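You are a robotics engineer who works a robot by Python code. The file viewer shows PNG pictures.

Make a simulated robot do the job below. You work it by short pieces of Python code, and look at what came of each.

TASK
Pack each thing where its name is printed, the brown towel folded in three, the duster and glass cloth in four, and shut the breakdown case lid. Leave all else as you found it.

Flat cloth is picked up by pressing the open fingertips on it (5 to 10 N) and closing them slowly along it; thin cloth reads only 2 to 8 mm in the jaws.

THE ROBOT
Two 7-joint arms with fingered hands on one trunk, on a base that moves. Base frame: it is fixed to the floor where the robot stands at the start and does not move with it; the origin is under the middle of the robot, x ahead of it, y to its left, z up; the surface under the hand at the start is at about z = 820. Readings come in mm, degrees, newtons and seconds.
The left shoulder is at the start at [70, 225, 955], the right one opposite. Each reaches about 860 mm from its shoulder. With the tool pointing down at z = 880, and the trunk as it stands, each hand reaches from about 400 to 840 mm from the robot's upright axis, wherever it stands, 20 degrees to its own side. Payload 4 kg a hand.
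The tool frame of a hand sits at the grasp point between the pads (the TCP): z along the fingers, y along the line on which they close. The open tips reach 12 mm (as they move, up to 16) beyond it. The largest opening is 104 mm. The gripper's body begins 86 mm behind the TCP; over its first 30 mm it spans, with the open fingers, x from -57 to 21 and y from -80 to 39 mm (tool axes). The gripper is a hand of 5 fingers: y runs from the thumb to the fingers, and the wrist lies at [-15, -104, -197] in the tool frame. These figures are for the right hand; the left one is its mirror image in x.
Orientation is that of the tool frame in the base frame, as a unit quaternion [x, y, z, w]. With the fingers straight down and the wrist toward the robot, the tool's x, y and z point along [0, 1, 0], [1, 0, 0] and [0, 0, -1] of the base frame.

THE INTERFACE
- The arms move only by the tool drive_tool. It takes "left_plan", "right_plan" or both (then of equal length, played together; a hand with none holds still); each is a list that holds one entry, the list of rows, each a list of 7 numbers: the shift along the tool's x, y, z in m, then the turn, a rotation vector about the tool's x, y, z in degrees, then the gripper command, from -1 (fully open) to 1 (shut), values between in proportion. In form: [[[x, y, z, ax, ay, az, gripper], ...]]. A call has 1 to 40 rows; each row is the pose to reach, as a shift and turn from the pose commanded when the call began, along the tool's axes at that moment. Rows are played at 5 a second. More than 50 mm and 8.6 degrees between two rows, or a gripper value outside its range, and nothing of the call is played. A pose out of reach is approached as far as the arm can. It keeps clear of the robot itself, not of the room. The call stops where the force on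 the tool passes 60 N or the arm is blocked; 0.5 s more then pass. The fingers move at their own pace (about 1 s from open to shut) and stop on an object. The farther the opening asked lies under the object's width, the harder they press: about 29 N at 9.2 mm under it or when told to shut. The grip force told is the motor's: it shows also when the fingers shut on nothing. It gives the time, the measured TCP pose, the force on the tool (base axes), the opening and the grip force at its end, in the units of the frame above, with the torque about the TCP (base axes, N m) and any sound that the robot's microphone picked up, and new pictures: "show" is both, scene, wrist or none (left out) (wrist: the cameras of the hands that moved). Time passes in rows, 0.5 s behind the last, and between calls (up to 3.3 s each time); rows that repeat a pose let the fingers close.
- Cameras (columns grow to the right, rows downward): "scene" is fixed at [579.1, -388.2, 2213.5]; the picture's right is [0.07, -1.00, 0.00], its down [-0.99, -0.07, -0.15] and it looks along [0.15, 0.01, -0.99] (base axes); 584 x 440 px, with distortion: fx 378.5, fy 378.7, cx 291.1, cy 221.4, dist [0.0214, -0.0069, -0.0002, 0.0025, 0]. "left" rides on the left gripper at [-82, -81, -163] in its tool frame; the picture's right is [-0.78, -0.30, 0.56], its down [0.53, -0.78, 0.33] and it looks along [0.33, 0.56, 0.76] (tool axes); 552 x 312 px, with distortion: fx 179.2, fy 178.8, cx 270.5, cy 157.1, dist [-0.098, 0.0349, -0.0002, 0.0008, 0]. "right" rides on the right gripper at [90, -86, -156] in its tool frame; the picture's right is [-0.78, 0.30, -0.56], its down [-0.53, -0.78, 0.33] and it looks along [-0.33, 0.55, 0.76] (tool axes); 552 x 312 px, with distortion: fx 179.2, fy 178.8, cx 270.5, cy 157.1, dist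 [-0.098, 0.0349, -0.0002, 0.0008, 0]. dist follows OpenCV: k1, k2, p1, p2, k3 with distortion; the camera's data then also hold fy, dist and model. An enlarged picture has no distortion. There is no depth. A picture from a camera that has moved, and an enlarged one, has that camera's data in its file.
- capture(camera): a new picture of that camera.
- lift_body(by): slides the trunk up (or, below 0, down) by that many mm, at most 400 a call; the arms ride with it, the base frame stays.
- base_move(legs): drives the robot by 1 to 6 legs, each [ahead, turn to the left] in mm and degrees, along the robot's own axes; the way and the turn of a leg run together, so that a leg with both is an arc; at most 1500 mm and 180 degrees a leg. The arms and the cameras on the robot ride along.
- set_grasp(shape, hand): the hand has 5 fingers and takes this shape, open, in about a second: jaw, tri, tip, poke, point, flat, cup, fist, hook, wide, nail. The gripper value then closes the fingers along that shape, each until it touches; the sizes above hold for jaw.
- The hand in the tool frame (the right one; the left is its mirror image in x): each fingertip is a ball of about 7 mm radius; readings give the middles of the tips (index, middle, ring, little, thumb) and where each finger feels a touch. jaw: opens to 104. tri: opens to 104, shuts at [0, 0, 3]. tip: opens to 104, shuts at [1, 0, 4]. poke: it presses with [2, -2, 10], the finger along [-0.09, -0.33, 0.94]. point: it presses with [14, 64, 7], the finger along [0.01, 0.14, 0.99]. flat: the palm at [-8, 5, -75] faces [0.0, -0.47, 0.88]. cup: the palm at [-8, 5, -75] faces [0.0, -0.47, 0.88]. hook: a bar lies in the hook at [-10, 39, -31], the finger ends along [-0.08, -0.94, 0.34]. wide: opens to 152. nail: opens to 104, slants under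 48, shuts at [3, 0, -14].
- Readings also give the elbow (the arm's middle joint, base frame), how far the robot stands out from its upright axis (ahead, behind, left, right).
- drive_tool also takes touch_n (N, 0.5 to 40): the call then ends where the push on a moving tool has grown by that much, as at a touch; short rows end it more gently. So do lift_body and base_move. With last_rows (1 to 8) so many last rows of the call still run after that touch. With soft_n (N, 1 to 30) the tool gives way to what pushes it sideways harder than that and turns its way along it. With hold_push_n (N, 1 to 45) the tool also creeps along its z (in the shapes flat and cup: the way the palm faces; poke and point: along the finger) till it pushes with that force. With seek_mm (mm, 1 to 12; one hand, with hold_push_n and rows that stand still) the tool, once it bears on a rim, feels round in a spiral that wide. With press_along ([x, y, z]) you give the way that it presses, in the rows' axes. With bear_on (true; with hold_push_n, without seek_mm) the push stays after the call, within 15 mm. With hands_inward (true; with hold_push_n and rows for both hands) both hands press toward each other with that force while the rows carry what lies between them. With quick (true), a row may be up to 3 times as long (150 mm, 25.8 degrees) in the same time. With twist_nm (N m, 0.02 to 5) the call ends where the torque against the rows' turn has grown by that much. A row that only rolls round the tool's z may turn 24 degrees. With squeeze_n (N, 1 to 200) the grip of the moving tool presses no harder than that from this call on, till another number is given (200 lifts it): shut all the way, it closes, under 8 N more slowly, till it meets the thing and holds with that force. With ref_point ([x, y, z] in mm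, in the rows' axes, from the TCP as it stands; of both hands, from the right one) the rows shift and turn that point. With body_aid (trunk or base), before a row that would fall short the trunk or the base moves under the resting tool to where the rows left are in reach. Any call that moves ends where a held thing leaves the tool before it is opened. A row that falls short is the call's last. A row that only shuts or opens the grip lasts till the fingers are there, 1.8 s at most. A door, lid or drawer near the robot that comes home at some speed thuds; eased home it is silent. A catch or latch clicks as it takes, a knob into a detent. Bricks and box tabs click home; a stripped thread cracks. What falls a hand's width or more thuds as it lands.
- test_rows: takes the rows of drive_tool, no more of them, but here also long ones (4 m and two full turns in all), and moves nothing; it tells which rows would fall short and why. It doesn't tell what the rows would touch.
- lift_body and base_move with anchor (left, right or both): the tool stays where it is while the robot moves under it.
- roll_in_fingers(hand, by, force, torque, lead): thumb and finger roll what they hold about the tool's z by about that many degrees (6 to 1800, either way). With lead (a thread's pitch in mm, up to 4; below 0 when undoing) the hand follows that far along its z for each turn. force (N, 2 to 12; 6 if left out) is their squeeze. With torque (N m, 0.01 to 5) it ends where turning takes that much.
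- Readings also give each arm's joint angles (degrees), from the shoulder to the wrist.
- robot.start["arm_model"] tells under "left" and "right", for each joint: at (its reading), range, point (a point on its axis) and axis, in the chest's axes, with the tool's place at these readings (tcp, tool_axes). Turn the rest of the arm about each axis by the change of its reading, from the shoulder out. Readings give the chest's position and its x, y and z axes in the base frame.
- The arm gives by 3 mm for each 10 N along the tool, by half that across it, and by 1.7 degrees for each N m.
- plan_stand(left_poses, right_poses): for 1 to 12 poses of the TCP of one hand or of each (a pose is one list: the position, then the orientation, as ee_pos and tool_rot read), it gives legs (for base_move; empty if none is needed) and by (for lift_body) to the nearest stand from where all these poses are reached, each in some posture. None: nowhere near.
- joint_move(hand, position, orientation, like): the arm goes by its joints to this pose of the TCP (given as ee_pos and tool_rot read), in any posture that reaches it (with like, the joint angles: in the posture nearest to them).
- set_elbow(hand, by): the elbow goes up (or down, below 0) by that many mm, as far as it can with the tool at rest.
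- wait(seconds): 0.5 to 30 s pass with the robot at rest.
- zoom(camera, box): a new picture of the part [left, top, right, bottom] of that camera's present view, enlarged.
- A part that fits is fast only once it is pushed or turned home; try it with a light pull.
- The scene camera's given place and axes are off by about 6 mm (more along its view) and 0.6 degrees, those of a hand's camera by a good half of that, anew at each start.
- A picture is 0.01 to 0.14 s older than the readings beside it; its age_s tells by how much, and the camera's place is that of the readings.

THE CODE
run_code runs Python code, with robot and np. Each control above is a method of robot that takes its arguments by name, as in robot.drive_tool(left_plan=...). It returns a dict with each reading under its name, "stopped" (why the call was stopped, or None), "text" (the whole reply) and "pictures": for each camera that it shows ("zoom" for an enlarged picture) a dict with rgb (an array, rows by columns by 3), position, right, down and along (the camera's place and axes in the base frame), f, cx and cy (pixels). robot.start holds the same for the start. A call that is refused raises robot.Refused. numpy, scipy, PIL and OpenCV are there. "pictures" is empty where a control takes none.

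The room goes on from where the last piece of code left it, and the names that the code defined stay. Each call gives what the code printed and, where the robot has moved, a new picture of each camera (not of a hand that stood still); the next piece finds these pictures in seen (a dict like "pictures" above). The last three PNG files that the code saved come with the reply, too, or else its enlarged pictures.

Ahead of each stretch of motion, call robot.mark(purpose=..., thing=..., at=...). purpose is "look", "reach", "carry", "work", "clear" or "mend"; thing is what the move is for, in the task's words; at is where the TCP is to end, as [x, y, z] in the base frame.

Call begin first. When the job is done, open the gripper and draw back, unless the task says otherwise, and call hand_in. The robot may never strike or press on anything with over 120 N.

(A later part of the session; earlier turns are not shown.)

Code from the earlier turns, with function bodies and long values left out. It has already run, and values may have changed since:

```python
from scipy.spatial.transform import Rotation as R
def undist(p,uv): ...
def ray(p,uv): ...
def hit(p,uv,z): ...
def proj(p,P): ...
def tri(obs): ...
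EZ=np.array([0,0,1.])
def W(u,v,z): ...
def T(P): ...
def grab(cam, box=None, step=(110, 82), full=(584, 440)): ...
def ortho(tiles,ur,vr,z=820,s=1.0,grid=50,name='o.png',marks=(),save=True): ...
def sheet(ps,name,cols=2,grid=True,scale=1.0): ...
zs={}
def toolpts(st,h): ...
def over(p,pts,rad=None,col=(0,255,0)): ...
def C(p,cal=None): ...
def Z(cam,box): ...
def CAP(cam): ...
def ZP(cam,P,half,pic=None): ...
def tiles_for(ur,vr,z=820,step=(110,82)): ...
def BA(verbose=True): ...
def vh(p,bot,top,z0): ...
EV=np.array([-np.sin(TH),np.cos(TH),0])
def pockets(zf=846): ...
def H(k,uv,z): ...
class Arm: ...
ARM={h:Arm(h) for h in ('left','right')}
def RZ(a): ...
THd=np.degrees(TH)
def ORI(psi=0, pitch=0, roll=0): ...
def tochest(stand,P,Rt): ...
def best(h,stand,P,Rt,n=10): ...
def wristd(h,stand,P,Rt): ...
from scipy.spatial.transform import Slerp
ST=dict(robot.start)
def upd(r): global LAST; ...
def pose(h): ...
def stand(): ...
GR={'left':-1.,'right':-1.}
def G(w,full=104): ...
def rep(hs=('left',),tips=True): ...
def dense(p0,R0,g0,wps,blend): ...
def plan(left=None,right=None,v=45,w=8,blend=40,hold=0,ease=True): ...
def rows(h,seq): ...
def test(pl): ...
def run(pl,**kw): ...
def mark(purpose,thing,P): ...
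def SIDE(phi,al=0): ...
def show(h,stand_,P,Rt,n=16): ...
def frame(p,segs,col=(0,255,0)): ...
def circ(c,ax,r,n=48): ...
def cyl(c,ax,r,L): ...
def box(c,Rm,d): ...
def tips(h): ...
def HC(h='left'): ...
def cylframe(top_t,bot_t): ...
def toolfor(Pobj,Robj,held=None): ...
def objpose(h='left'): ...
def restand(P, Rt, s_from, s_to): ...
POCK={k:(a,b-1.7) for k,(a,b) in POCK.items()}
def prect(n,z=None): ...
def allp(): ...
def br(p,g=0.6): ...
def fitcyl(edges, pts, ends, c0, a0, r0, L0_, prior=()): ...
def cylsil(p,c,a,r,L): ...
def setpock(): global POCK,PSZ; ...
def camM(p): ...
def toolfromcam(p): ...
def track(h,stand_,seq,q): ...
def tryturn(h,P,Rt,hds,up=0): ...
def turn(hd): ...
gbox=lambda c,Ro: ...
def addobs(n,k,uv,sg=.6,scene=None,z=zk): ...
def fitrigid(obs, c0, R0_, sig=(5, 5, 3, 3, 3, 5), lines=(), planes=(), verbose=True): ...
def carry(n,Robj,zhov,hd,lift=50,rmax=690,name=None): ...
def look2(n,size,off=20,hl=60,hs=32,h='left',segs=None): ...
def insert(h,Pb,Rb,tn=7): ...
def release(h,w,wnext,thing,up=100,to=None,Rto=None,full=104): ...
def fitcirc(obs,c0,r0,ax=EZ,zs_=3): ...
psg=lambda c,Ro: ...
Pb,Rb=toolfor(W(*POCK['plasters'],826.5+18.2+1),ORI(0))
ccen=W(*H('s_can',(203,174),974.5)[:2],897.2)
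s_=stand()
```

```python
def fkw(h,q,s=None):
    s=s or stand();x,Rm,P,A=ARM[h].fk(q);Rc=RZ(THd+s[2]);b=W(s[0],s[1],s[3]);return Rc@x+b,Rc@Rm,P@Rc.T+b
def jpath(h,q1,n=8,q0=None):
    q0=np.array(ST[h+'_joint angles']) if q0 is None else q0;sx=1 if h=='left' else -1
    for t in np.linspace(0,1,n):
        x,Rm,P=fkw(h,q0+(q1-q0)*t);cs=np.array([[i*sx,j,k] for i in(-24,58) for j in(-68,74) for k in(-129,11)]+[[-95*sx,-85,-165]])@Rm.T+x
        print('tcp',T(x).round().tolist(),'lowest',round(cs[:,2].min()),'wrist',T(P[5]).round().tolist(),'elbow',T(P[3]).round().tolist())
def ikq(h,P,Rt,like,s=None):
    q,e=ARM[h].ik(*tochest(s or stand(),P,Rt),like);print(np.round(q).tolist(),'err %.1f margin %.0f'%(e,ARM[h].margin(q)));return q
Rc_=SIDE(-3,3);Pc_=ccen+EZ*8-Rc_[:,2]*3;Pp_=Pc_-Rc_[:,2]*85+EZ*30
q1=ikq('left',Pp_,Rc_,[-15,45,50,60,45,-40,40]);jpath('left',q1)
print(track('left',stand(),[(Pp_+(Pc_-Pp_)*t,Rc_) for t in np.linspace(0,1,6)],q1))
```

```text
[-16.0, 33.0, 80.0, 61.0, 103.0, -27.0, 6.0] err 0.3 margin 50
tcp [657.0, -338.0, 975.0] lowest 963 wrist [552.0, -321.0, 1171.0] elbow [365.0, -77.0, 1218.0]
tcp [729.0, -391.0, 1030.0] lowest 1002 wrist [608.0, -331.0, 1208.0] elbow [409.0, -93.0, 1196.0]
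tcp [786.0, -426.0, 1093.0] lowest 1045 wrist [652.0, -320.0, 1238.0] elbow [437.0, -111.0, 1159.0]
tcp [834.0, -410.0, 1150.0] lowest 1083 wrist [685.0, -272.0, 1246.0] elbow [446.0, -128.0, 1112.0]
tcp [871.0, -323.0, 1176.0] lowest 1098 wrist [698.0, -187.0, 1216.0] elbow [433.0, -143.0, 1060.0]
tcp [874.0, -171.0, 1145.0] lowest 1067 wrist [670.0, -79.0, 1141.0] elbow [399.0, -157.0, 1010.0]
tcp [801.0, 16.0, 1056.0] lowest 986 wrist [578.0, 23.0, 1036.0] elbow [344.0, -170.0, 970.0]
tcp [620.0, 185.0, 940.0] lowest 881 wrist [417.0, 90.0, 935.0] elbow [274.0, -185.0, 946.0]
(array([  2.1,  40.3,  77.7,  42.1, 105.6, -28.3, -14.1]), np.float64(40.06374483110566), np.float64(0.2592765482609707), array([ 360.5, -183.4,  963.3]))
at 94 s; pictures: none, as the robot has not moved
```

```python
def mix(Ra,Rb,t): return Slerp([0,1],R.from_matrix(np.array([Ra,Rb])))(t).as_matrix()
Rv=mix(pose('left')[1],Rc_,.4);Pv=W(590,-80,985)
for like in([-15,55,30,105,55,-55,20],[10,70,-10,110,55,-55,40]):
    q1=ikq('left',Pv,Rv,like);jpath('left',q1,6)
    seq=[(Pv+(Pp_-Pv)*t,mix(Rv,Rc_,t)) for t in np.linspace(0,1,10)]+[(Pp_+(Pc_-Pp_)*t,Rc_) for t in np.linspace(0,1,6)]
    print(track('left',stand(),seq,q1))
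```

```text
[-40.0, 24.0, 77.0, 116.0, 74.0, -57.0, 14.0] err 0.0 margin 26
tcp [657.0, -338.0, 975.0] lowest 963 wrist [552.0, -321.0, 1171.0] elbow [365.0, -77.0, 1218.0]
tcp [686.0, -445.0, 1008.0] lowest 984 wrist [580.0, -373.0, 1191.0] elbow [426.0, -103.0, 1172.0]
tcp [700.0, -500.0, 1042.0] lowest 998 wrist [597.0, -374.0, 1196.0] elbow [436.0, -129.0, 1092.0]
tcp [723.0, -451.0, 1054.0] lowest 994 wrist [600.0, -305.0, 1171.0] elbow [384.0, -149.0, 1011.0]
tcp [712.0, -295.0, 1019.0] lowest 954 wrist [548.0, -181.0, 1119.0] elbow [279.0, -165.0, 964.0]
tcp [590.0, -80.0, 985.0] lowest 925 wrist [400.0, -58.0, 1102.0] elbow [148.0, -188.0, 976.0]
(array([  5.9,  39.8,  83.2,  42.1,  96.7, -31.4, -12.9]), np.float64(25.70802165200304), np.float64(0.0335694211835289), array([ 373.2, -189.8,  962.8]))
[-32.0, 22.0, 79.0, 116.0, 70.0, -65.0, 11.0] err 0.1 margin 28
tcp [657.0, -338.0, 975.0] lowest 963 wrist [552.0, -321.0, 1171.0] elbow [365.0, -77.0, 1218.0]
tcp [693.0, -443.0, 1021.0] lowest 996 wrist [580.0, -374.0, 1201.0] elbow [429.0, -104.0, 1172.0]
tcp [711.0, -493.0, 1066.0] lowest 1022 wrist [596.0, -374.0, 1217.0] elbow [443.0, -133.0, 1093.0]
tcp [734.0, -440.0, 1084.0] lowest 1023 wrist [601.0, -301.0, 1198.0] elbow [400.0, -158.0, 1009.0]
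tcp [720.0, -285.0, 1043.0] lowest 977 wrist [550.0, -178.0, 1141.0] elbow [304.0, -180.0, 952.0]
tcp [590.0, -80.0, 985.0] lowest 925 wrist [400.0, -58.0, 1102.0] elbow [177.0, -207.0, 947.0]
(array([  9.3,  39.6,  88.1,  42.1,  89.4, -34.2, -12.6]), np.float64(28.099450091262028), np.float64(0.07399774439722841), array([ 384.8, -194.7,  963.8]))
at 94 s; pictures: none, as the robot has not moved
```

```python
upd(robot.set_elbow(hand='left',by=-180));rep(tips=False)
Pp_=Pc_-Rc_[:,2]*70+EZ*12
pl=plan(left=[(W(600,20,965),mix(pose('left')[1],Rc_,.75),G(88,152)),(Pp_,Rc_)],blend=60);test(pl)
print(track('left',stand(),pl['left']+[(Pc_,Rc_)],ST['left_joint angles']))
def low(h,seq):
    sx=1 if h=='left' else -1;cs=np.array([[i*sx,j,k] for i in(-24,58) for j in(-68,74) for k in(-129,11)]+[[-95*sx,-85,-165],[15*sx,-104,-197]])
    return [(T(p).round().tolist(),round((cs@Rm.T+p)[:,2].min())) for p,Rm,*_ in seq[::2]]
print(low('left',pl['left']))
```

```text
t 96.6 stopped: None stand [130.7, -581.9, -19.5, 1201.9]
left uvz [ 656.1 -320.4  977.9] psi 1.0 z [0.01, 0.01, -1.0] F [-0.2 -2.3  2.3] w 89.0 gf 0.1 q [105, 100, -110, 133, 52, -68, 61] elb [349.0, -73.0, 1185.0]
    left hand out of reach, approached as far as the arm can row 1
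16 rows: every row is in reach
left fingertips at the last pose, as now bent (base frame): [[689.0, 108.0, 915.0], [688.0, 109.0, 898.0], [683.0, 109.0, 883.0], [667.0, 112.0, 869.0], [662.0, 7.0, 911.0]]
(array([ 154.8,  126.7, -147. ,   42.3,   43.5,   20.9,  108. ]), np.float64(0.0), np.float64(5.387465907029991), array([ 300.9, -116. , 1024.4]))
[([653.0, -303.0, 977.0], 961), ([643.0, -241.0, 975.0], 939), ([633.0, -178.0, 973.0], 921), ([622.0, -116.0, 970.0], 907), ([612.0, -54.0, 968.0], 897), ([605.0, 8.0, 963.0], 891), ([615.0, 90.0, 946.0], 878), ([631.0, 167.0, 926.0], 865)]
at 97 s; pictures: scene, left
```

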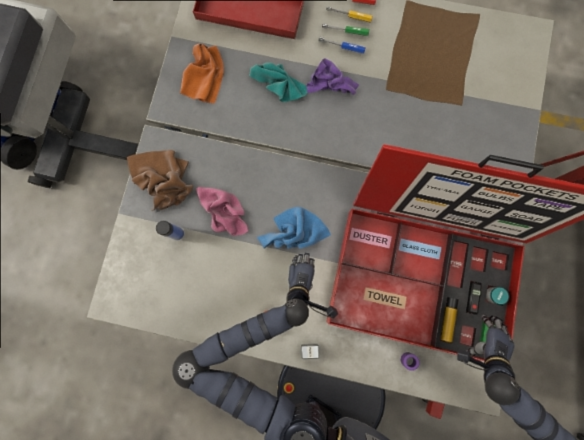

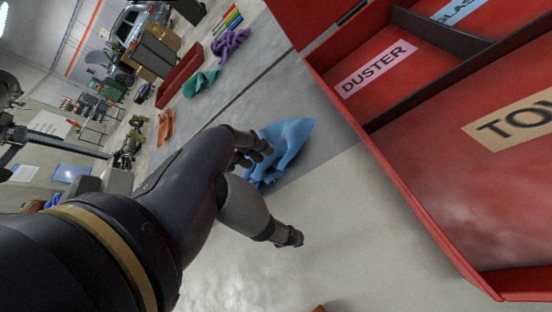

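```python
Rc_=SIDE(-6,3);Pc_=ccen+EZ*8-Rc_[:,2]*3;Pp_=Pc_-Rc_[:,2]*62+EZ*10
via=(W(595,20,965),mix(pose('left')[1],Rc_,.75),G(84,152))
r=test(plan(left=[via,(Pp_-Rc_[:,2]*15,Rc_),(Pc_,Rc_),(Pc_+EZ*50,Rc_)],blend=30))
if 'every row' in r['text']:
    run(plan(left=[via,(Pp_-Rc_[:,2]*22+EZ*5,Rc_),(Pp_,Rc_)],blend=40));rep()
    zs['l14']=ZP('left',ccen+EZ*20,110);zs['s14']=ZP('scene',ccen,40)
    sheet([over(frame(br(zs[k],.8),cylsil(zs[k],ccen,EZ,24.5,154.5)),tips('left'),7) for k in('l14','s14')],'o1.png')
```

```text
19 rows: every row is in reach
left fingertips at the last pose, as now bent (base frame): [[760.0, 90.0, 949.0], [759.0, 91.0, 932.0], [754.0, 92.0, 917.0], [738.0, 96.0, 902.0], [727.0, -10.0, 945.0]]
t 100.5 stopped: None stand [131.0, -582.2, -19.5, 1202.7]
left uvz [662.5 168.7 907.9] psi 81.8 z [0.99, -0.14, -0.06] F [-1.5 -0.9  3. ] w 84.0 gf 0.1 q [138, 126, -147, 50, 52, 27, 112] elb [257.0, -99.0, 1054.0]
   tips [[-6.4, 48.8, 4.6], [10.9, 48.8, 3.8], [26.9, 50.4, 0.2], [42.8, 50.0, -16.6], [-0.2, -51.0, 2.6]]
    left joints allow a turn about the tool's z of [30.0, -40.0]
at 100 s; pictures: scene, left, o1.png
```

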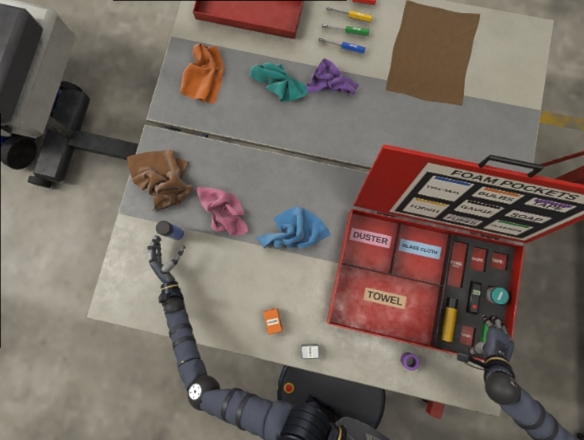

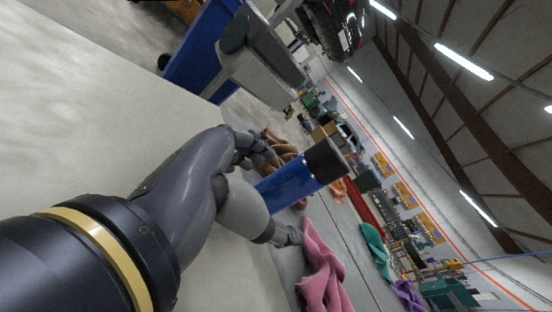

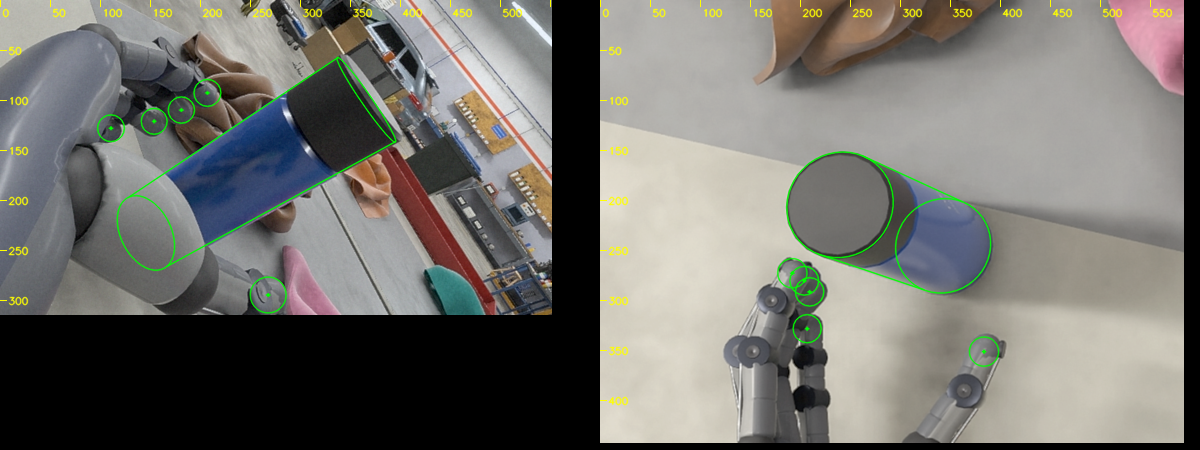

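```python
def cmdoff(h):
    r=robot.test_rows(**{h+'_plan':[[[0,0,0,0,0,0,GR[h]]]]});k=[x for x in r if 'fingertips at the last' in x and x.startswith(h)]
    A_=np.array(r[k[0]]);d=(A_-np.array(tips(h)));print(h,'commanded - measured',T(d.mean(0)),'spread %.1f'%np.abs(d-d.mean(0)).max());return d.mean(0)
d=cmdoff('left')
Rc_=SIDE(-7,3);Pc_=ccen+EZ*8-Rc_[:,2]*3
p,Rm=pose('left')
pl=plan(left=[(Pc_-Rc_[:,2]*22+EV*-2,Rc_,G(78,152)),(Pc_,Rc_,G(68,152))],v=22,blend=15);pl['left']+=[(Pc_,Rc_,G(52,152)),(Pc_,Rc_,G(30,152)),(Pc_,Rc_,G(30,152))]
r=test(pl);print(T(np.array(r[[x for x in r if 'fingertips at the last' in x][0]])).round().tolist(),T(Pc_))
```

```text
left commanded - measured [-0.3  0.6 -0.2] spread 0.7
7 rows: every row is in reach
left fingertips at the last pose, as now bent (base frame): [[742.0, 110.0, 911.0], [741.0, 111.0, 894.0], [737.0, 113.0, 878.0], [721.0, 118.0, 863.0], [713.0, 15.0, 905.0]]
[[714.0, 228.0, 911.0], [713.0, 229.0, 894.0], [709.0, 231.0, 878.0], [692.0, 233.0, 863.0], [701.0, 130.0, 905.0]] [704.8 180.3 905.4]
at 100 s; pictures: scene
```

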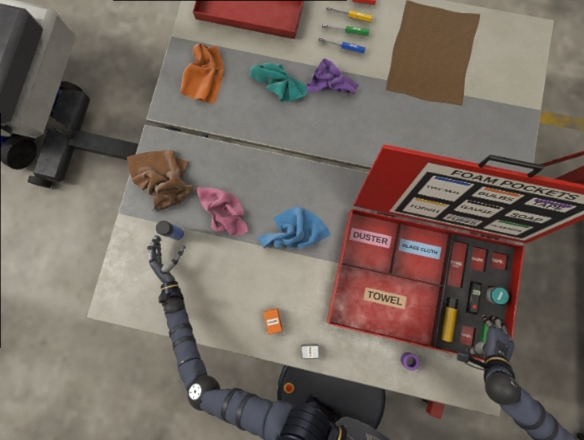

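```python
run(pl,squeeze_n=24);rep()
zs['l15']=ZP('left',ccen+EZ*30,110);zs['s15']=ZP('scene',ccen,40)
sheet([over(frame(br(zs[k],.8),cylsil(zs[k],ccen,EZ,24.5,154.5)),tips('left'),7) for k in('l15','s15')],'o1.png')
```

```text
t 104.3 stopped: None stand [131.2, -582.5, -19.5, 1202.7]
left uvz [704.9 180.4 905.4] psi 83.0 z [0.99, -0.12, -0.05] F [ 0.6 -0.3  3.3] w 37.2 gf 22.9 q [158, 125, -148, 36, 26, 26, 124] elb [314.0, -116.0, 1028.0]
   tips [[-4.6, 27.3, 5.0], [10.9, 27.9, 3.7], [28.5, 29.5, -0.3], [42.4, 24.3, -13.6], [-0.9, -27.6, 3.1]]
    left_mean force [0.6, 0.49, 2.91]
    left_touch [[-4.8, 23.7, 3.9], [10.6, 24.0, 3.8], [28.0, 24.0, -1.8], None, [-1.4, -23.1, 4.3]]
    right_mean force [0.16, -0.65, 1.05]
    left joints allow a turn about the tool's z of [10.0, -20.0]
at 104 s; pictures: scene, left, o1.png
```

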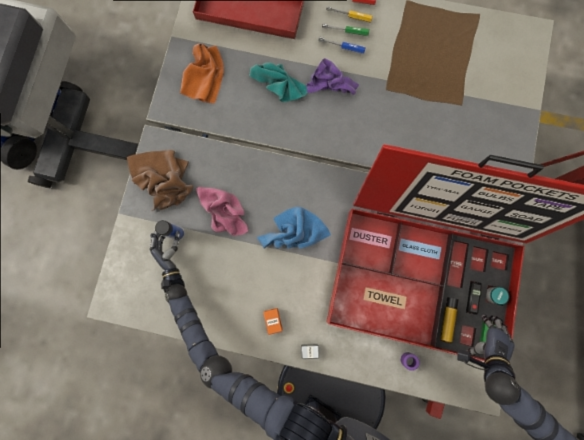

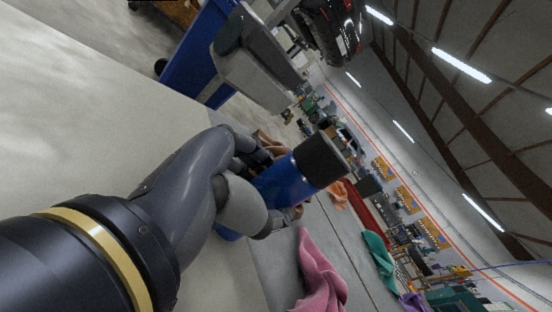

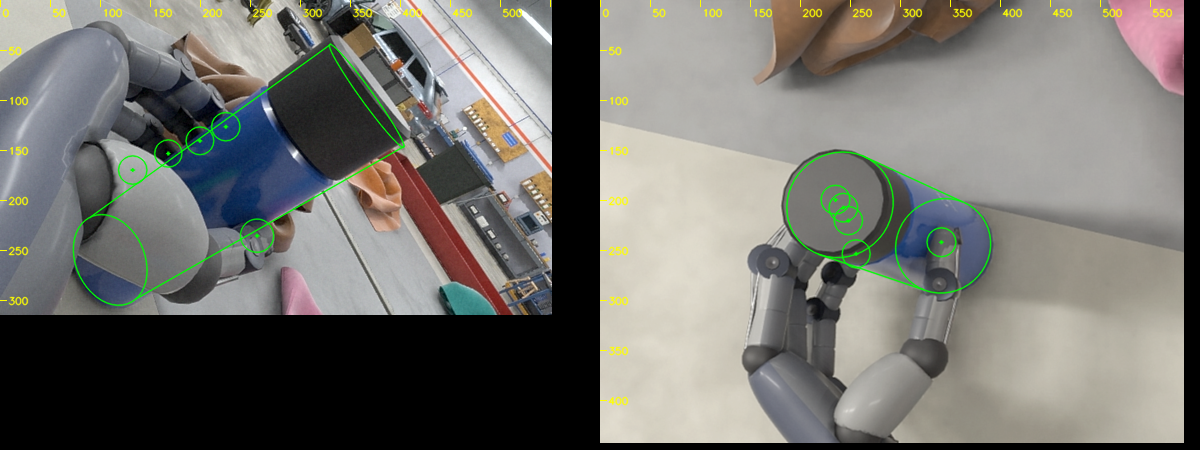

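```python
p,Rm=pose('left');top=hit(C(zs['s15']),(236,204),979.5);bot=ccen.copy();bot[2]=820;print(T(top))
HELD=cylframe(Rm.T@(top-p),Rm.T@(bot-p));print(HELD[0],HELD[1][:,0].round(3).tolist())
s_=stand();hd=-72;s2=(s_[0],s_[1],hd,s_[3]);Ph,Rh=toolfor(W(*POCK['tyre'],965),ORI(-90));b_=W(s_[0],s_[1],Ph[2]);Pq=b_+(Ph-b_)*680/np.linalg.norm(Ph-b_)
Pc,Rc=restand(Pq,Rh,s2,s_);print(T(Pc))
pl=plan(left=[(p+EZ*60+W(-10,-15,0),Rm),(Pc,Rc)],blend=40);test(pl)
print(track('left',s_,pl['left'],ST['left_joint angles']));print(low('left',pl['left']))
```

```text
[707.2 179.7 979.5]
[ 5.5 -0.3  2.9] [0.998, -0.004, 0.057]
[ 714.9 -233.6  967.6]
20 rows: every row is in reach
left fingertips at the last pose, as now bent (base frame): [[684.0, -369.0, 964.0], [695.0, -358.0, 965.0], [708.0, -348.0, 970.0], [714.0, -335.0, 984.0], [648.0, -326.0, 965.0]]
(array([ -0.8, 118.3, -35.3, 103.1, -29.1,  19.8, 126. ]), np.float64(1.0179580320462946), np.float64(0.2105215035372794), array([ 388.4, -121. , 1349.1]))
[([701.0, 174.0, 929.0], 870), ([696.0, 137.0, 965.0], 899), ([699.0, 92.0, 966.0], 891), ([701.0, 46.0, 966.0], 888), ([703.0, -0.0, 966.0], 889), ([705.0, -46.0, 967.0], 896), ([708.0, -92.0, 967.0], 907), ([710.0, -137.0, 967.0], 922), ([712.0, -183.0, 967.0], 939), ([714.0, -224.0, 968.0], 953)]
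at 104 s; pictures: scene
```

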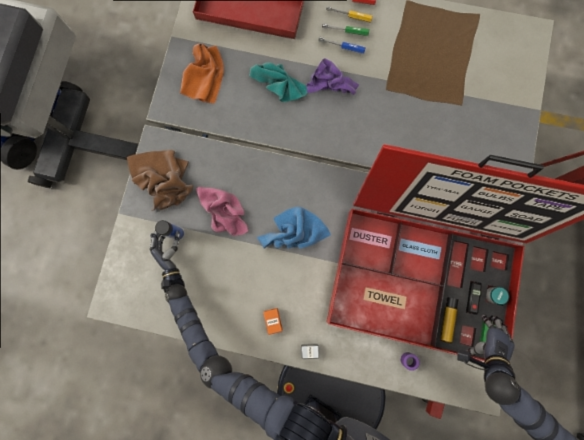

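```python
mark('carry','tyre seal',toolfor(W(*POCK['tyre'],855),ORI(-90))[0])
run(pl);rep(tips=False);turn(-72);cmdoff('left')
Ph,Rh=toolfor(W(*POCK['tyre'],845.7+24.5+10),ORI(-90))
pl=plan(left=[(Ph+EZ*45,Rh),(Ph,Rh)],v=30,blend=25);r=test(pl)
if 'every row' in r['text']:
    run(pl);rep()
    a,b=look2('tyre',None,off=45,hl=70,hs=36,segs=lambda c,Ro:cyl(c,Ro[:,0],24.5,159.5))
```

```text
t 108.7 stopped: None stand [131.9, -582.1, -19.5, 1202.6]
left uvz [ 714.9 -232.9  968.2] psi -37.7 z [0.03, 0.04, -1.0] F [-1.1 -1.  -0.6] w 37.2 gf 22.9 q [35, 105, -53, 103, -68, 35, 153] elb [352.0, -79.0, 1266.0]
    left_touch [[-6.0, 22.8, 2.8], [11.3, 23.7, 3.1], [27.6, 23.4, -0.5], None, [-0.5, -22.9, 2.8]]
    left joints allow a turn about the tool's z of [340.0, -10.0]
left commanded - measured [-0.2 -1.   0.3] spread 0.8
5 rows: every row is in reach
left fingertips at the last pose, as now bent (base frame): [[654.0, -1000.0, 879.0], [668.0, -1002.0, 880.0], [686.0, -1005.0, 885.0], [700.0, -1004.0, 899.0], [667.0, -945.0, 880.0]]
t 113.2 stopped: None stand [131.6, -582.6, -71.6, 1202.6]
left uvz [ 811.5 -851.6  882.5] psi -90.3 z [0.06, 0.0, -1.0] F [-1.  -1.9  0.3] w 36.9 gf 22.1 q [31, 90, -53, 86, -68, 34, 142] elb [685.0, -490.0, 1197.0]
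   tips [[-5.2, 28.0, 4.1], [10.0, 28.7, 3.4], [27.6, 27.7, -0.2], [42.4, 24.3, -13.6], [-1.7, -28.4, 3.0]]
    left_touch [[-5.1, 24.1, 2.9], [10.1, 22.4, 3.4], [28.0, 23.2, -0.1], None, [-0.6, -23.5, 4.6]]
    left joints allow a turn about the tool's z of [330.0, -10.0]
h86 s86 obj [ 817.1 -851.3  879.9] pocket [ 817.7 -851.9]
at 113 s; pictures: scene, right, left, o1.png
```

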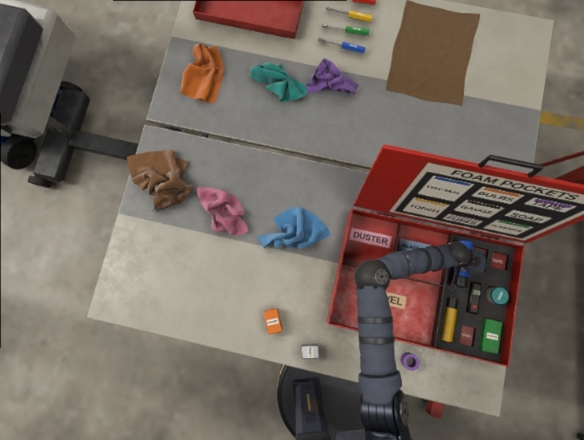

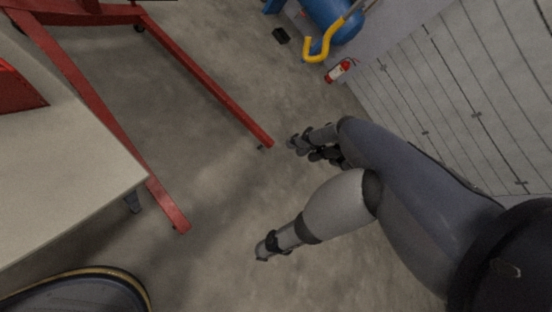

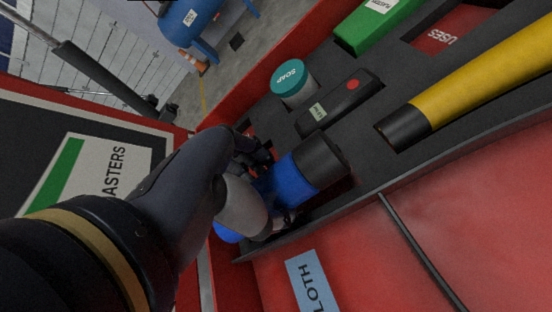

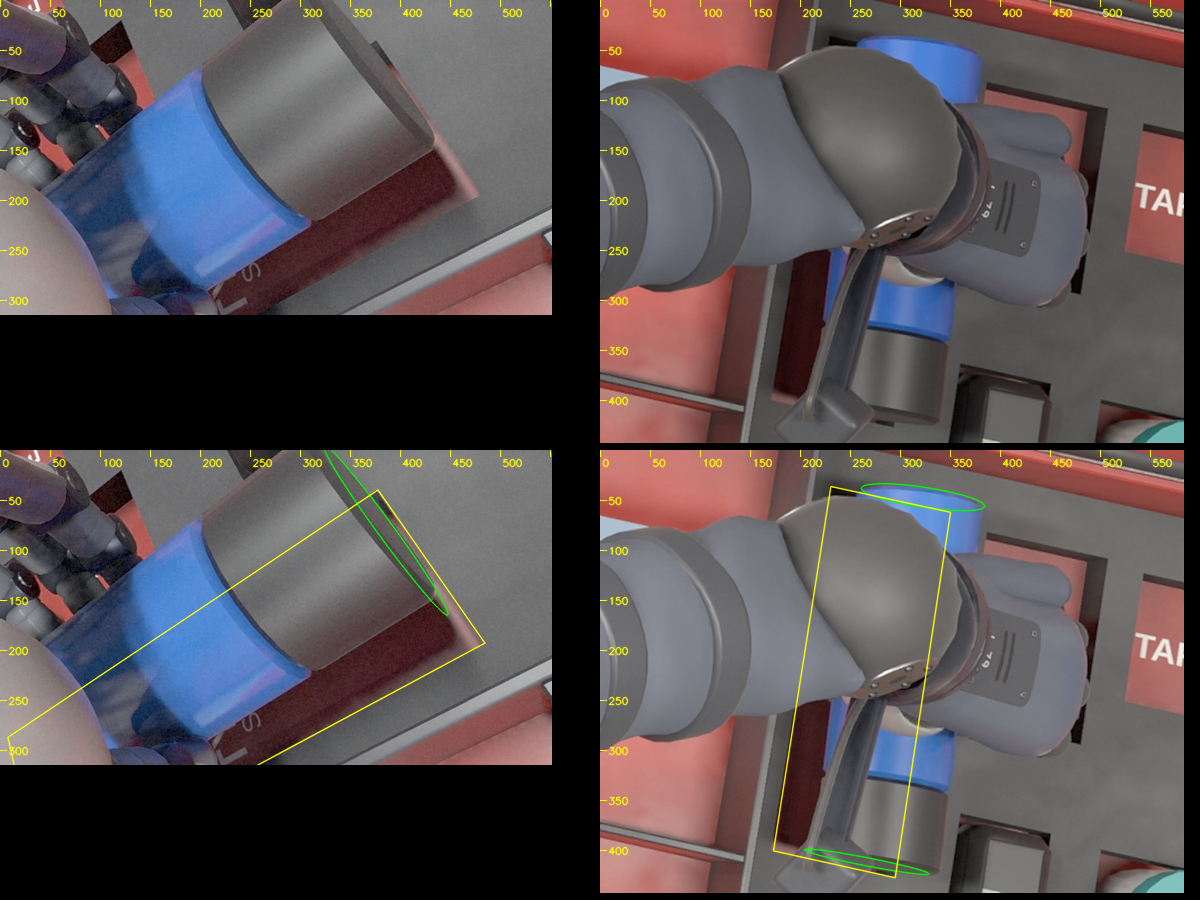

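```python
c,Ro=objpose();p,Rm=pose('left');tp=tips('left')
ed=[(a,(196,68)),(a,(60,180)),(a,(308,227)),(a,(222,281)),(b,(381,60)),(b,(375,100)),(b,(354,290)),(b,(347,338)),(b,(233,255)),(b,(223,312))]
cf,af,rf,Lf=fitcyl(ed,[],[(b,(320,38),1),(b,(290,420),-1),(a,(385,70),-1)],c,Ro[:,0],24.7,159.5,prior=[(tp[i],4.3) for i in(0,1,2,4)])
print(T(c),T(cf),np.round(T(af),3).tolist(),rf,Lf,'pocket',POCK['tyre'])
print('in tool',Rm.T@(cf-p),(Rm.T@af).round(3).tolist());print('ends',T(cf-af*Lf/2),T(cf+af*Lf/2))
sheet([frame(frame(br(q),cylsil(q,cf,af,rf,Lf)),[prect('tyre')],(255,255,0)) for q in(a,b)],'o1.png')
```

```text
res [ 1.4 -0.8 -1.2 -0.6  0.7 -0.6  0.3 -1.1 -0.6  2.3  0.8  0.4  1.1 -0.2  0.4 -0.3  0.3]
[ 817.1 -851.3  879.9] [ 816.9 -851.6  883. ] [0.999, 0.012, -0.048] 24.185144803060652 158.45471044441095 pocket (np.float64(817.7250149016386), np.float64(-851.9237014382556))
in tool [ 5.5  0.  -0.1] [0.994, -0.018, 0.106]
ends [ 737.8 -852.5  886.8] [ 896.1 -850.7  879.2]
at 113 s; pictures: o1.png
```

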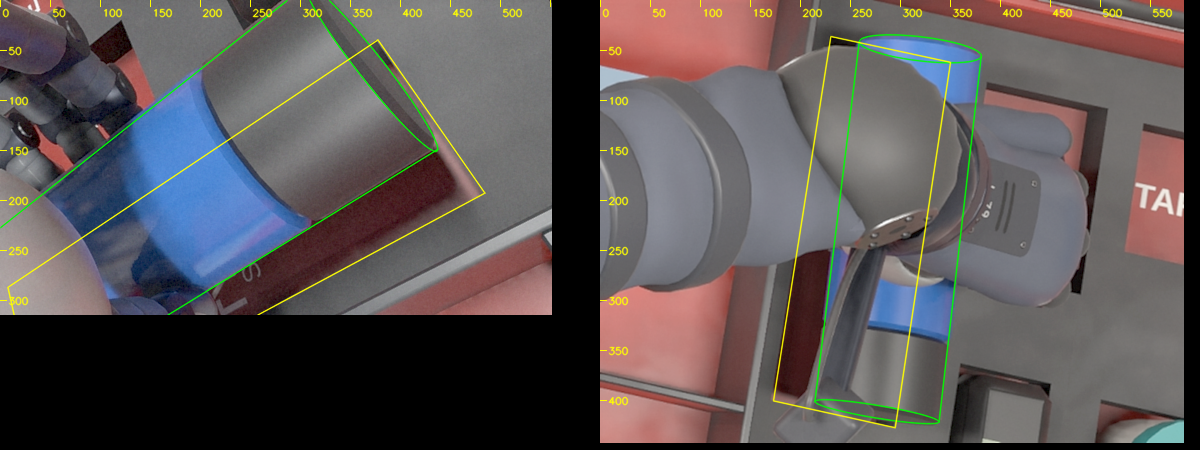

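```python
ct=np.array([5.5,.2,.8]);at=np.array([.995,-.022,.09]);HELD=cylframe(ct-at*80,ct+at*80)
Pb,Rb=toolfor(W(POCK['tyre'][0]+.2,POCK['tyre'][1],856.5),ORI(-90))
insert('left',Pb,Rb);rep()
a,b=look2('tyre',None,off=45,hl=70,hs=36,segs=lambda c,Ro:cyl(c,Ro[:,0],24.5,159.5))
```

```text
t 115.4 stopped: None stand [131.7, -582.6, -71.6, 1202.6]
left uvz [ 812.1 -853.2  857.7] psi -90.9 z [0.09, -0.0, -1.0] F [-0.9  0.6 -2.1] w 36.9 gf 21.8 q [30, 88, -54, 85, -69, 30, 141] elb [686.0, -496.0, 1186.0]
   tips [[-6.3, 28.2, 3.4], [11.1, 28.1, 3.5], [27.6, 27.7, -0.2], [42.4, 24.3, -13.6], [0.2, -28.2, 2.9]]
    left_touch [[-5.8, 23.4, 2.9], [9.7, 23.5, 2.8], [27.5, 24.0, -0.4], None, [-0.3, -22.6, 3.5]]
    left joints allow a turn about the tool's z of [330.0, 0.0]
h88 s88 obj [ 817.6 -853.5  857.4] pocket [ 817.7 -851.9]
at 115 s; pictures: scene, left, o1.png
```

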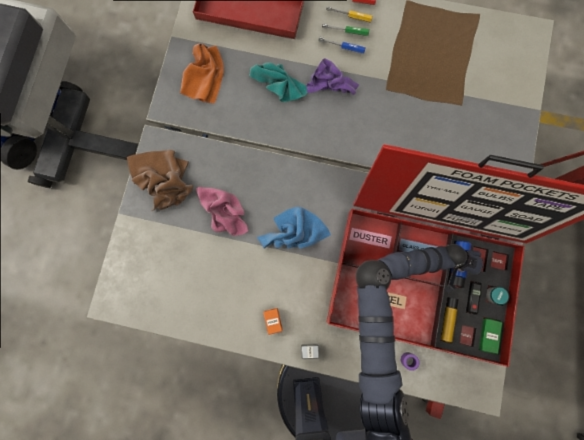

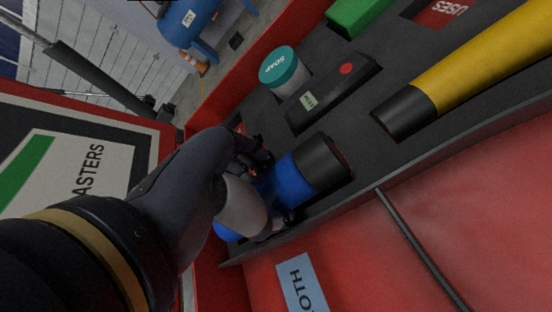

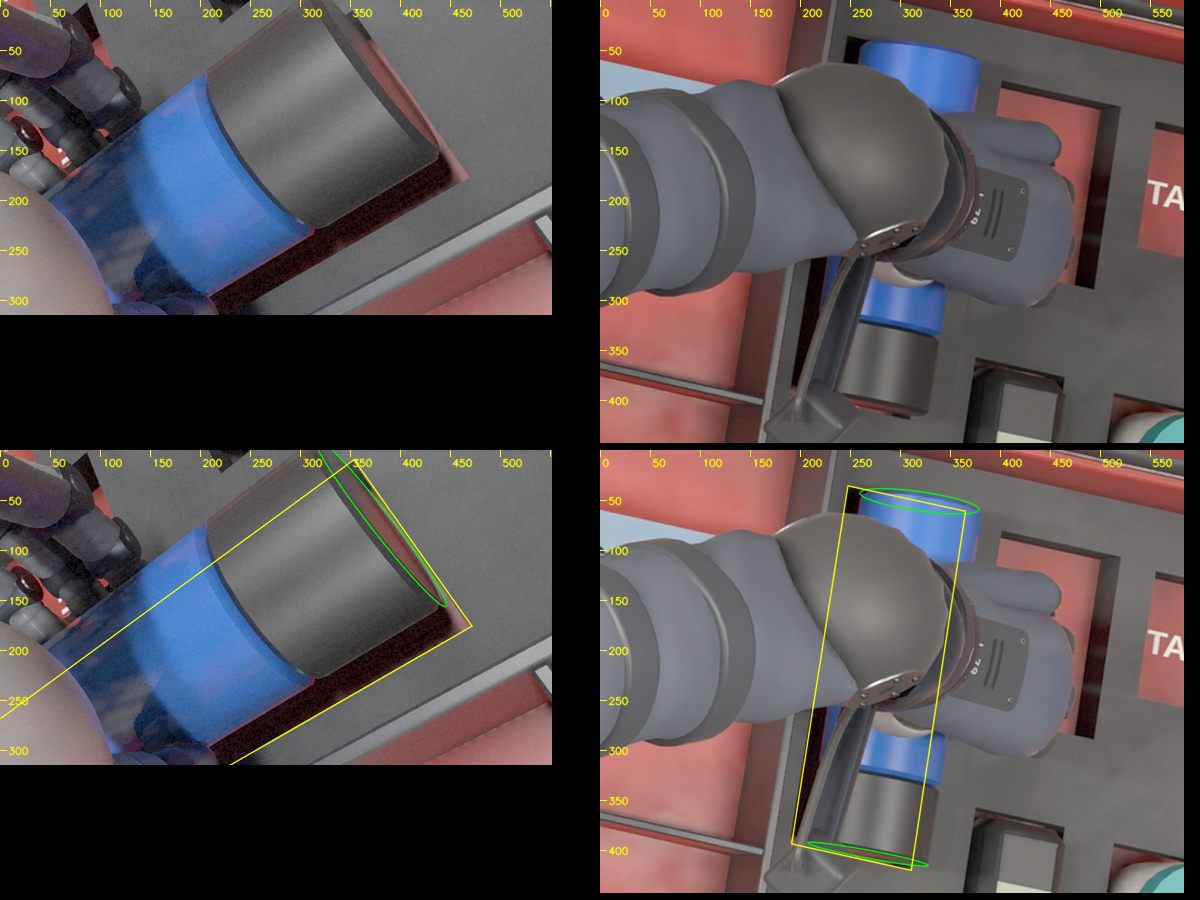

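```python
release('left',55,76,'tyre seal',to=W(720,-820,965),full=152);rep(tips=False)
tcen=W(*H('s_tape',(308,235),861.5)[:2],840.7);print(T(tcen))
s_=stand()
for hd in(-72,-55,-40,-25):
    for psi in(-170,-140,-110,-80,-50):
        s2=(s_[0],s_[1],hd,s_[3]);P2,R2=restand(tcen+EZ*15,ORI(psi),s2,s_)
        seq=plan(left=[(P2+EZ*100,R2),(P2,R2)])['left'];q,wm,mx,el=track('left',s_,seq,ST['left_joint angles'])
        if mx<3: print(hd,psi,len(seq),np.round(q).astype(int).tolist(),'m %.0f e %.0f elbow z %.0f'%(wm,mx,el[2]),'d %.0f'%wristd('left',s2,tcen+EZ*15,ORI(psi)))
sheet([br(ZP('scene',W(800,-900,850),45),.7)],'o1.png',cols=1)
```

```text
t 118.2 stopped: None stand [131.3, -582.6, -71.6, 1203.2]
left uvz [ 720.  -820.1  964.9] psi -90.9 z [0.09, -0.0, -1.0] F [-0.6 -0.6  0. ] w 76.0 gf 0.0 q [32, 110, -54, 114, -78, 28, 165] elb [654.0, -440.0, 1291.0]
    left joints allow a turn about the tool's z of [340.0, 0.0]
[ 449.2 -739.6  840.7]
-72 -170 14 [35, 90, -71, 134, -78, 45, 109] m 5 e 0 elbow z 1193 d 287
-55 -170 16 [38, 62, -60, 124, -85, 70, 115] m 12 e 0 elbow z 1073 d 336
-55 -140 12 [28, 70, -56, 133, -101, 52, 146] m 5 e 0 elbow z 1094 d 294
-40 -170 18 [46, 40, -64, 112, -88, 83, 113] m 12 e 0 elbow z 1024 d 390
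-40 -140 14 [38, 46, -59, 122, -101, 69, 141] m 10 e 0 elbow z 1020 d 345
-25 -170 20 [52, 20, -70, 99, -89, 89, 107] m 11 e 0 elbow z 1014 d 448
-25 -140 16 [46, 27, -65, 110, -100, 76, 134] m 9 e 0 elbow z 998 d 401
at 118 s; pictures: scene, left, o1.png
```

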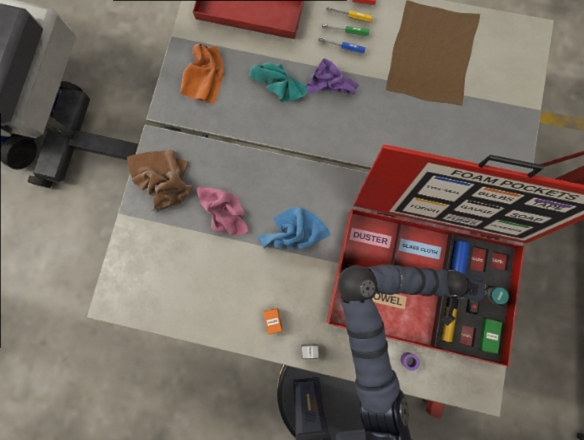

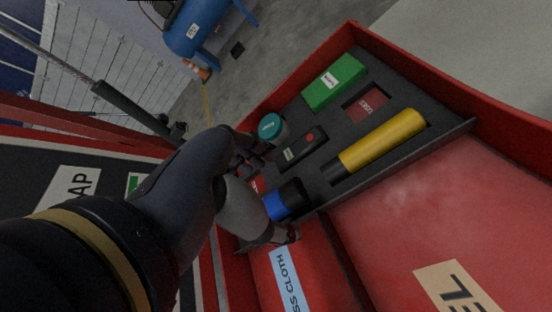

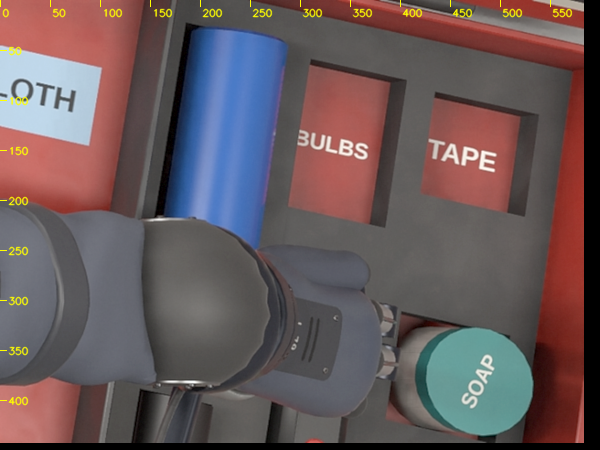

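```python
for psi in(-165,-175):
    Rt_=ORI(psi);Pt=tcen-Rt_[:,0]*2.5;Pt[2]=853
    pl=plan(left=[(Pt+EZ*100,Rt_,G(70,152)),(Pt,Rt_)],blend=40);test(pl)
    q0=track('left',stand(),pl['left'],ST['left_joint angles']);print(q0)
Rt_=ORI(-170);q0=ikq('left',Pt+EZ*110,Rt_,q0[0])
q1=ikq('left',W(790,-950,975),ORI(-22),[25,55,-15,80,15,-70,45]);jpath('left',q1,8,q0)
print(track('left',stand(),[(W(790,-950,975)+(W(862,-995,860)-W(790,-950,975))*t,ORI(-22)) for t in np.linspace(0,1,6)],q1))
```

```text
13 rows: every row is in reach
left fingertips at the last pose, as now bent (base frame): [[280.0, -797.0, 848.0], [281.0, -814.0, 848.0], [282.0, -831.0, 852.0], [282.0, -845.0, 866.0], [370.0, -794.0, 849.0]]
(array([ 34.5,  91.4, -72.4, 135. , -79.7,  41.2, 112.7]), np.float64(3.4796481359070413), np.float64(0.02676461312446612), array([ 683.8, -484.4, 1197.6]))
14 rows: every row is in reach
left fingertips at the last pose, as now bent (base frame): [[282.0, -789.0, 848.0], [279.0, -806.0, 848.0], [278.0, -823.0, 852.0], [275.0, -837.0, 866.0], [371.0, -802.0, 849.0]]
(array([ 35.8,  88.2, -70.9, 132.9, -77.1,  49.4, 104.8]), np.float64(5.809387897951041), np.float64(0.022918903888737643), array([ 686.3, -495.4, 1183.4]))
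[46.0, 99.0, -60.0, 141.0, -62.0, 58.0, 113.0] err 4.2 margin 3
[33.0, 52.0, -11.0, 95.0, 25.0, -96.0, 52.0] err 0.0 margin 19
tcp [454.0, -740.0, 962.0] lowest 951 wrist [559.0, -735.0, 1160.0] elbow [673.0, -457.0, 1235.0]
tcp [436.0, -871.0, 1022.0] lowest 982 wrist [574.0, -771.0, 1167.0] elbow [683.0, -483.0, 1210.0]
tcp [471.0, -980.0, 1108.0] lowest 1048 wrist [589.0, -803.0, 1177.0] elbow [690.0, -510.0, 1183.0]
tcp [558.0, -1050.0, 1181.0] lowest 1112 wrist [605.0, -832.0, 1186.0] elbow [691.0, -535.0, 1155.0]
tcp [674.0, -1073.0, 1204.0] lowest 1135 wrist [624.0, -856.0, 1193.0] elbow [688.0, -559.0, 1127.0]
tcp [774.0, -1055.0, 1161.0] lowest 1097 wrist [647.0, -874.0, 1195.0] elbow [680.0, -581.0, 1097.0]
tcp [818.0, -1009.0, 1070.0] lowest 1021 wrist [672.0, -888.0, 1188.0] elbow [668.0, -601.0, 1068.0]
tcp [790.0, -950.0, 975.0] lowest 964 wrist [699.0, -897.0, 1172.0] elbow [651.0, -620.0, 1040.0]
(array([ 38.6,  43.2, -16.8,  64.3,  18.7, -71.9,  45.6]), np.float64(18.61514585843568), np.float64(0.01337855424674217), array([ 629.9, -667.1, 1024.1]))
at 118 s; pictures: scene
```

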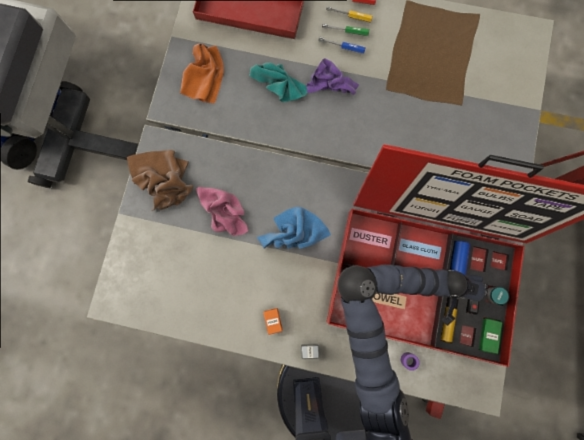

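```python
Rt_=ORI(-172);Pt=tcen-Rt_[:,0]*2.5;Pt[2]=852
mark('reach','tape',Pt)
pl=plan(left=[(Pt+EZ*98+W(5,0,0),Rt_,G(70,152)),(Pt+EZ*35,Rt_)],blend=35);test(pl);print(low('left',pl['left']))
run(pl);rep()
zs['l16']=ZP('left',tcen+EZ*15,60)
sheet([over(frame(br(zs['l16'],.8),cyl(tcen,EZ,26.8,41.5)),tips('left'),7)],'o1.png',cols=1)
```

```text
13 rows: every row is in reach
left fingertips at the last pose, as now bent (base frame): [[281.0, -792.0, 882.0], [279.0, -809.0, 882.0], [279.0, -826.0, 886.0], [277.0, -839.0, 900.0], [371.0, -800.0, 883.0]]
[([706.0, -816.0, 964.0], 951), ([655.0, -800.0, 961.0], 948), ([604.0, -784.0, 958.0], 945), ([553.0, -768.0, 956.0], 943), ([501.0, -752.0, 953.0], 941), ([458.0, -739.0, 938.0], 927), ([449.0, -737.0, 887.0], 876)]
t 121.4 stopped: None stand [130.9, -582.4, -71.6, 1203.4]
left uvz [ 449.1 -736.   886.4] psi -172.2 z [0.01, -0.0, -1.0] F [-1.5 -0.8  3.4] w 71.9 gf 0.1 q [36, 93, -66, 137, -74, 50, 108] elb [683.0, -481.0, 1206.0]
   tips [[-5.0, 43.0, 3.7], [10.5, 43.6, 4.0], [27.9, 42.8, -0.3], [42.0, 45.1, -13.1], [0.2, -42.4, 3.1]]
    left joints allow a turn about the tool's z of [150.0, -30.0]
at 121 s; pictures: scene, left, o1.png
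```

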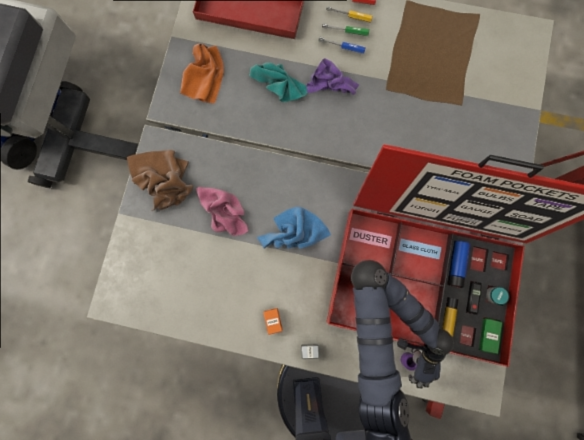

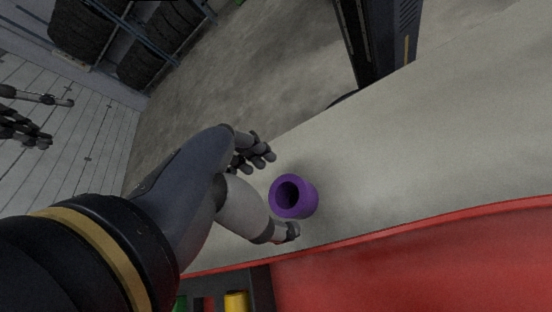

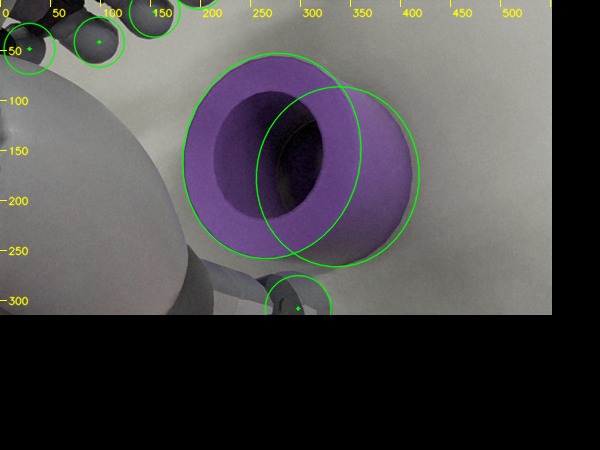

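```python
Pt=tcen-Rt_[:,0]*2.0;Pt[2]=853
pl=plan(left=[(Pt,Rt_,G(68,152))],v=22);pl['left']+=[(Pt,Rt_,G(56,152)),(Pt,Rt_,G(34,152)),(Pt,Rt_,G(34,152))]
run(pl,squeeze_n=16);rep()
p,Rm=pose('left');HELD=(np.array([2.8,0,p[2]-840.7]),np.eye(3))
Ro_=ORI(-25);Ph,Rh=toolfor(W(*POCK['tape'],925),Ro_)
pl=plan(left=[(p+EZ*85,Rm),(W(620,-850,965),ORI(-110)),(Ph+W(-40,20,15),Rh),(Ph,Rh)],blend=50);test(pl);print(track('left',stand(),pl['left'],ST['left_joint angles']))
```

```text
t 124.1 stopped: None stand [131.1, -582.6, -71.6, 1203.4]
left uvz [ 449.1 -737.5  853.4] psi -172.2 z [-0.0, 0.01, -1.0] F [-0.9 -0.8  3. ] w 45.6 gf 16.0 q [33, 89, -68, 133, -77, 47, 107] elb [685.0, -492.0, 1187.0]
   tips [[-5.8, 31.8, 3.8], [10.6, 33.4, 3.7], [28.2, 26.0, 0.1], [41.9, 28.3, -12.1], [0.5, -27.9, 3.1]]
    left_mean force [-0.81, -1.14, 3.24]
    left_touch [[-5.7, 28.0, 3.3], [9.1, 29.7, 4.0], None, None, [0.9, -22.7, 2.6]]
    right_mean force [0.7, 0.36, 1.39]
    left joints allow a turn about the tool's z of [160.0, -30.0]
23 rows: every row is in reach
left fingertips at the last pose, as now bent (base frame): [[712.0, -1145.0, 934.0], [722.0, -1132.0, 934.0], [726.0, -1114.0, 938.0], [736.0, -1103.0, 950.0], [666.0, -1107.0, 935.0]]
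(array([-58.7, 145.8,  -3.4,  69.8, 111.5, -21.6,  70.4]), np.float64(0.0), np.float64(0.2751860057405818), array([ 620. , -749.8, 1327.9]))
at 124 s; pictures: scene, left
```

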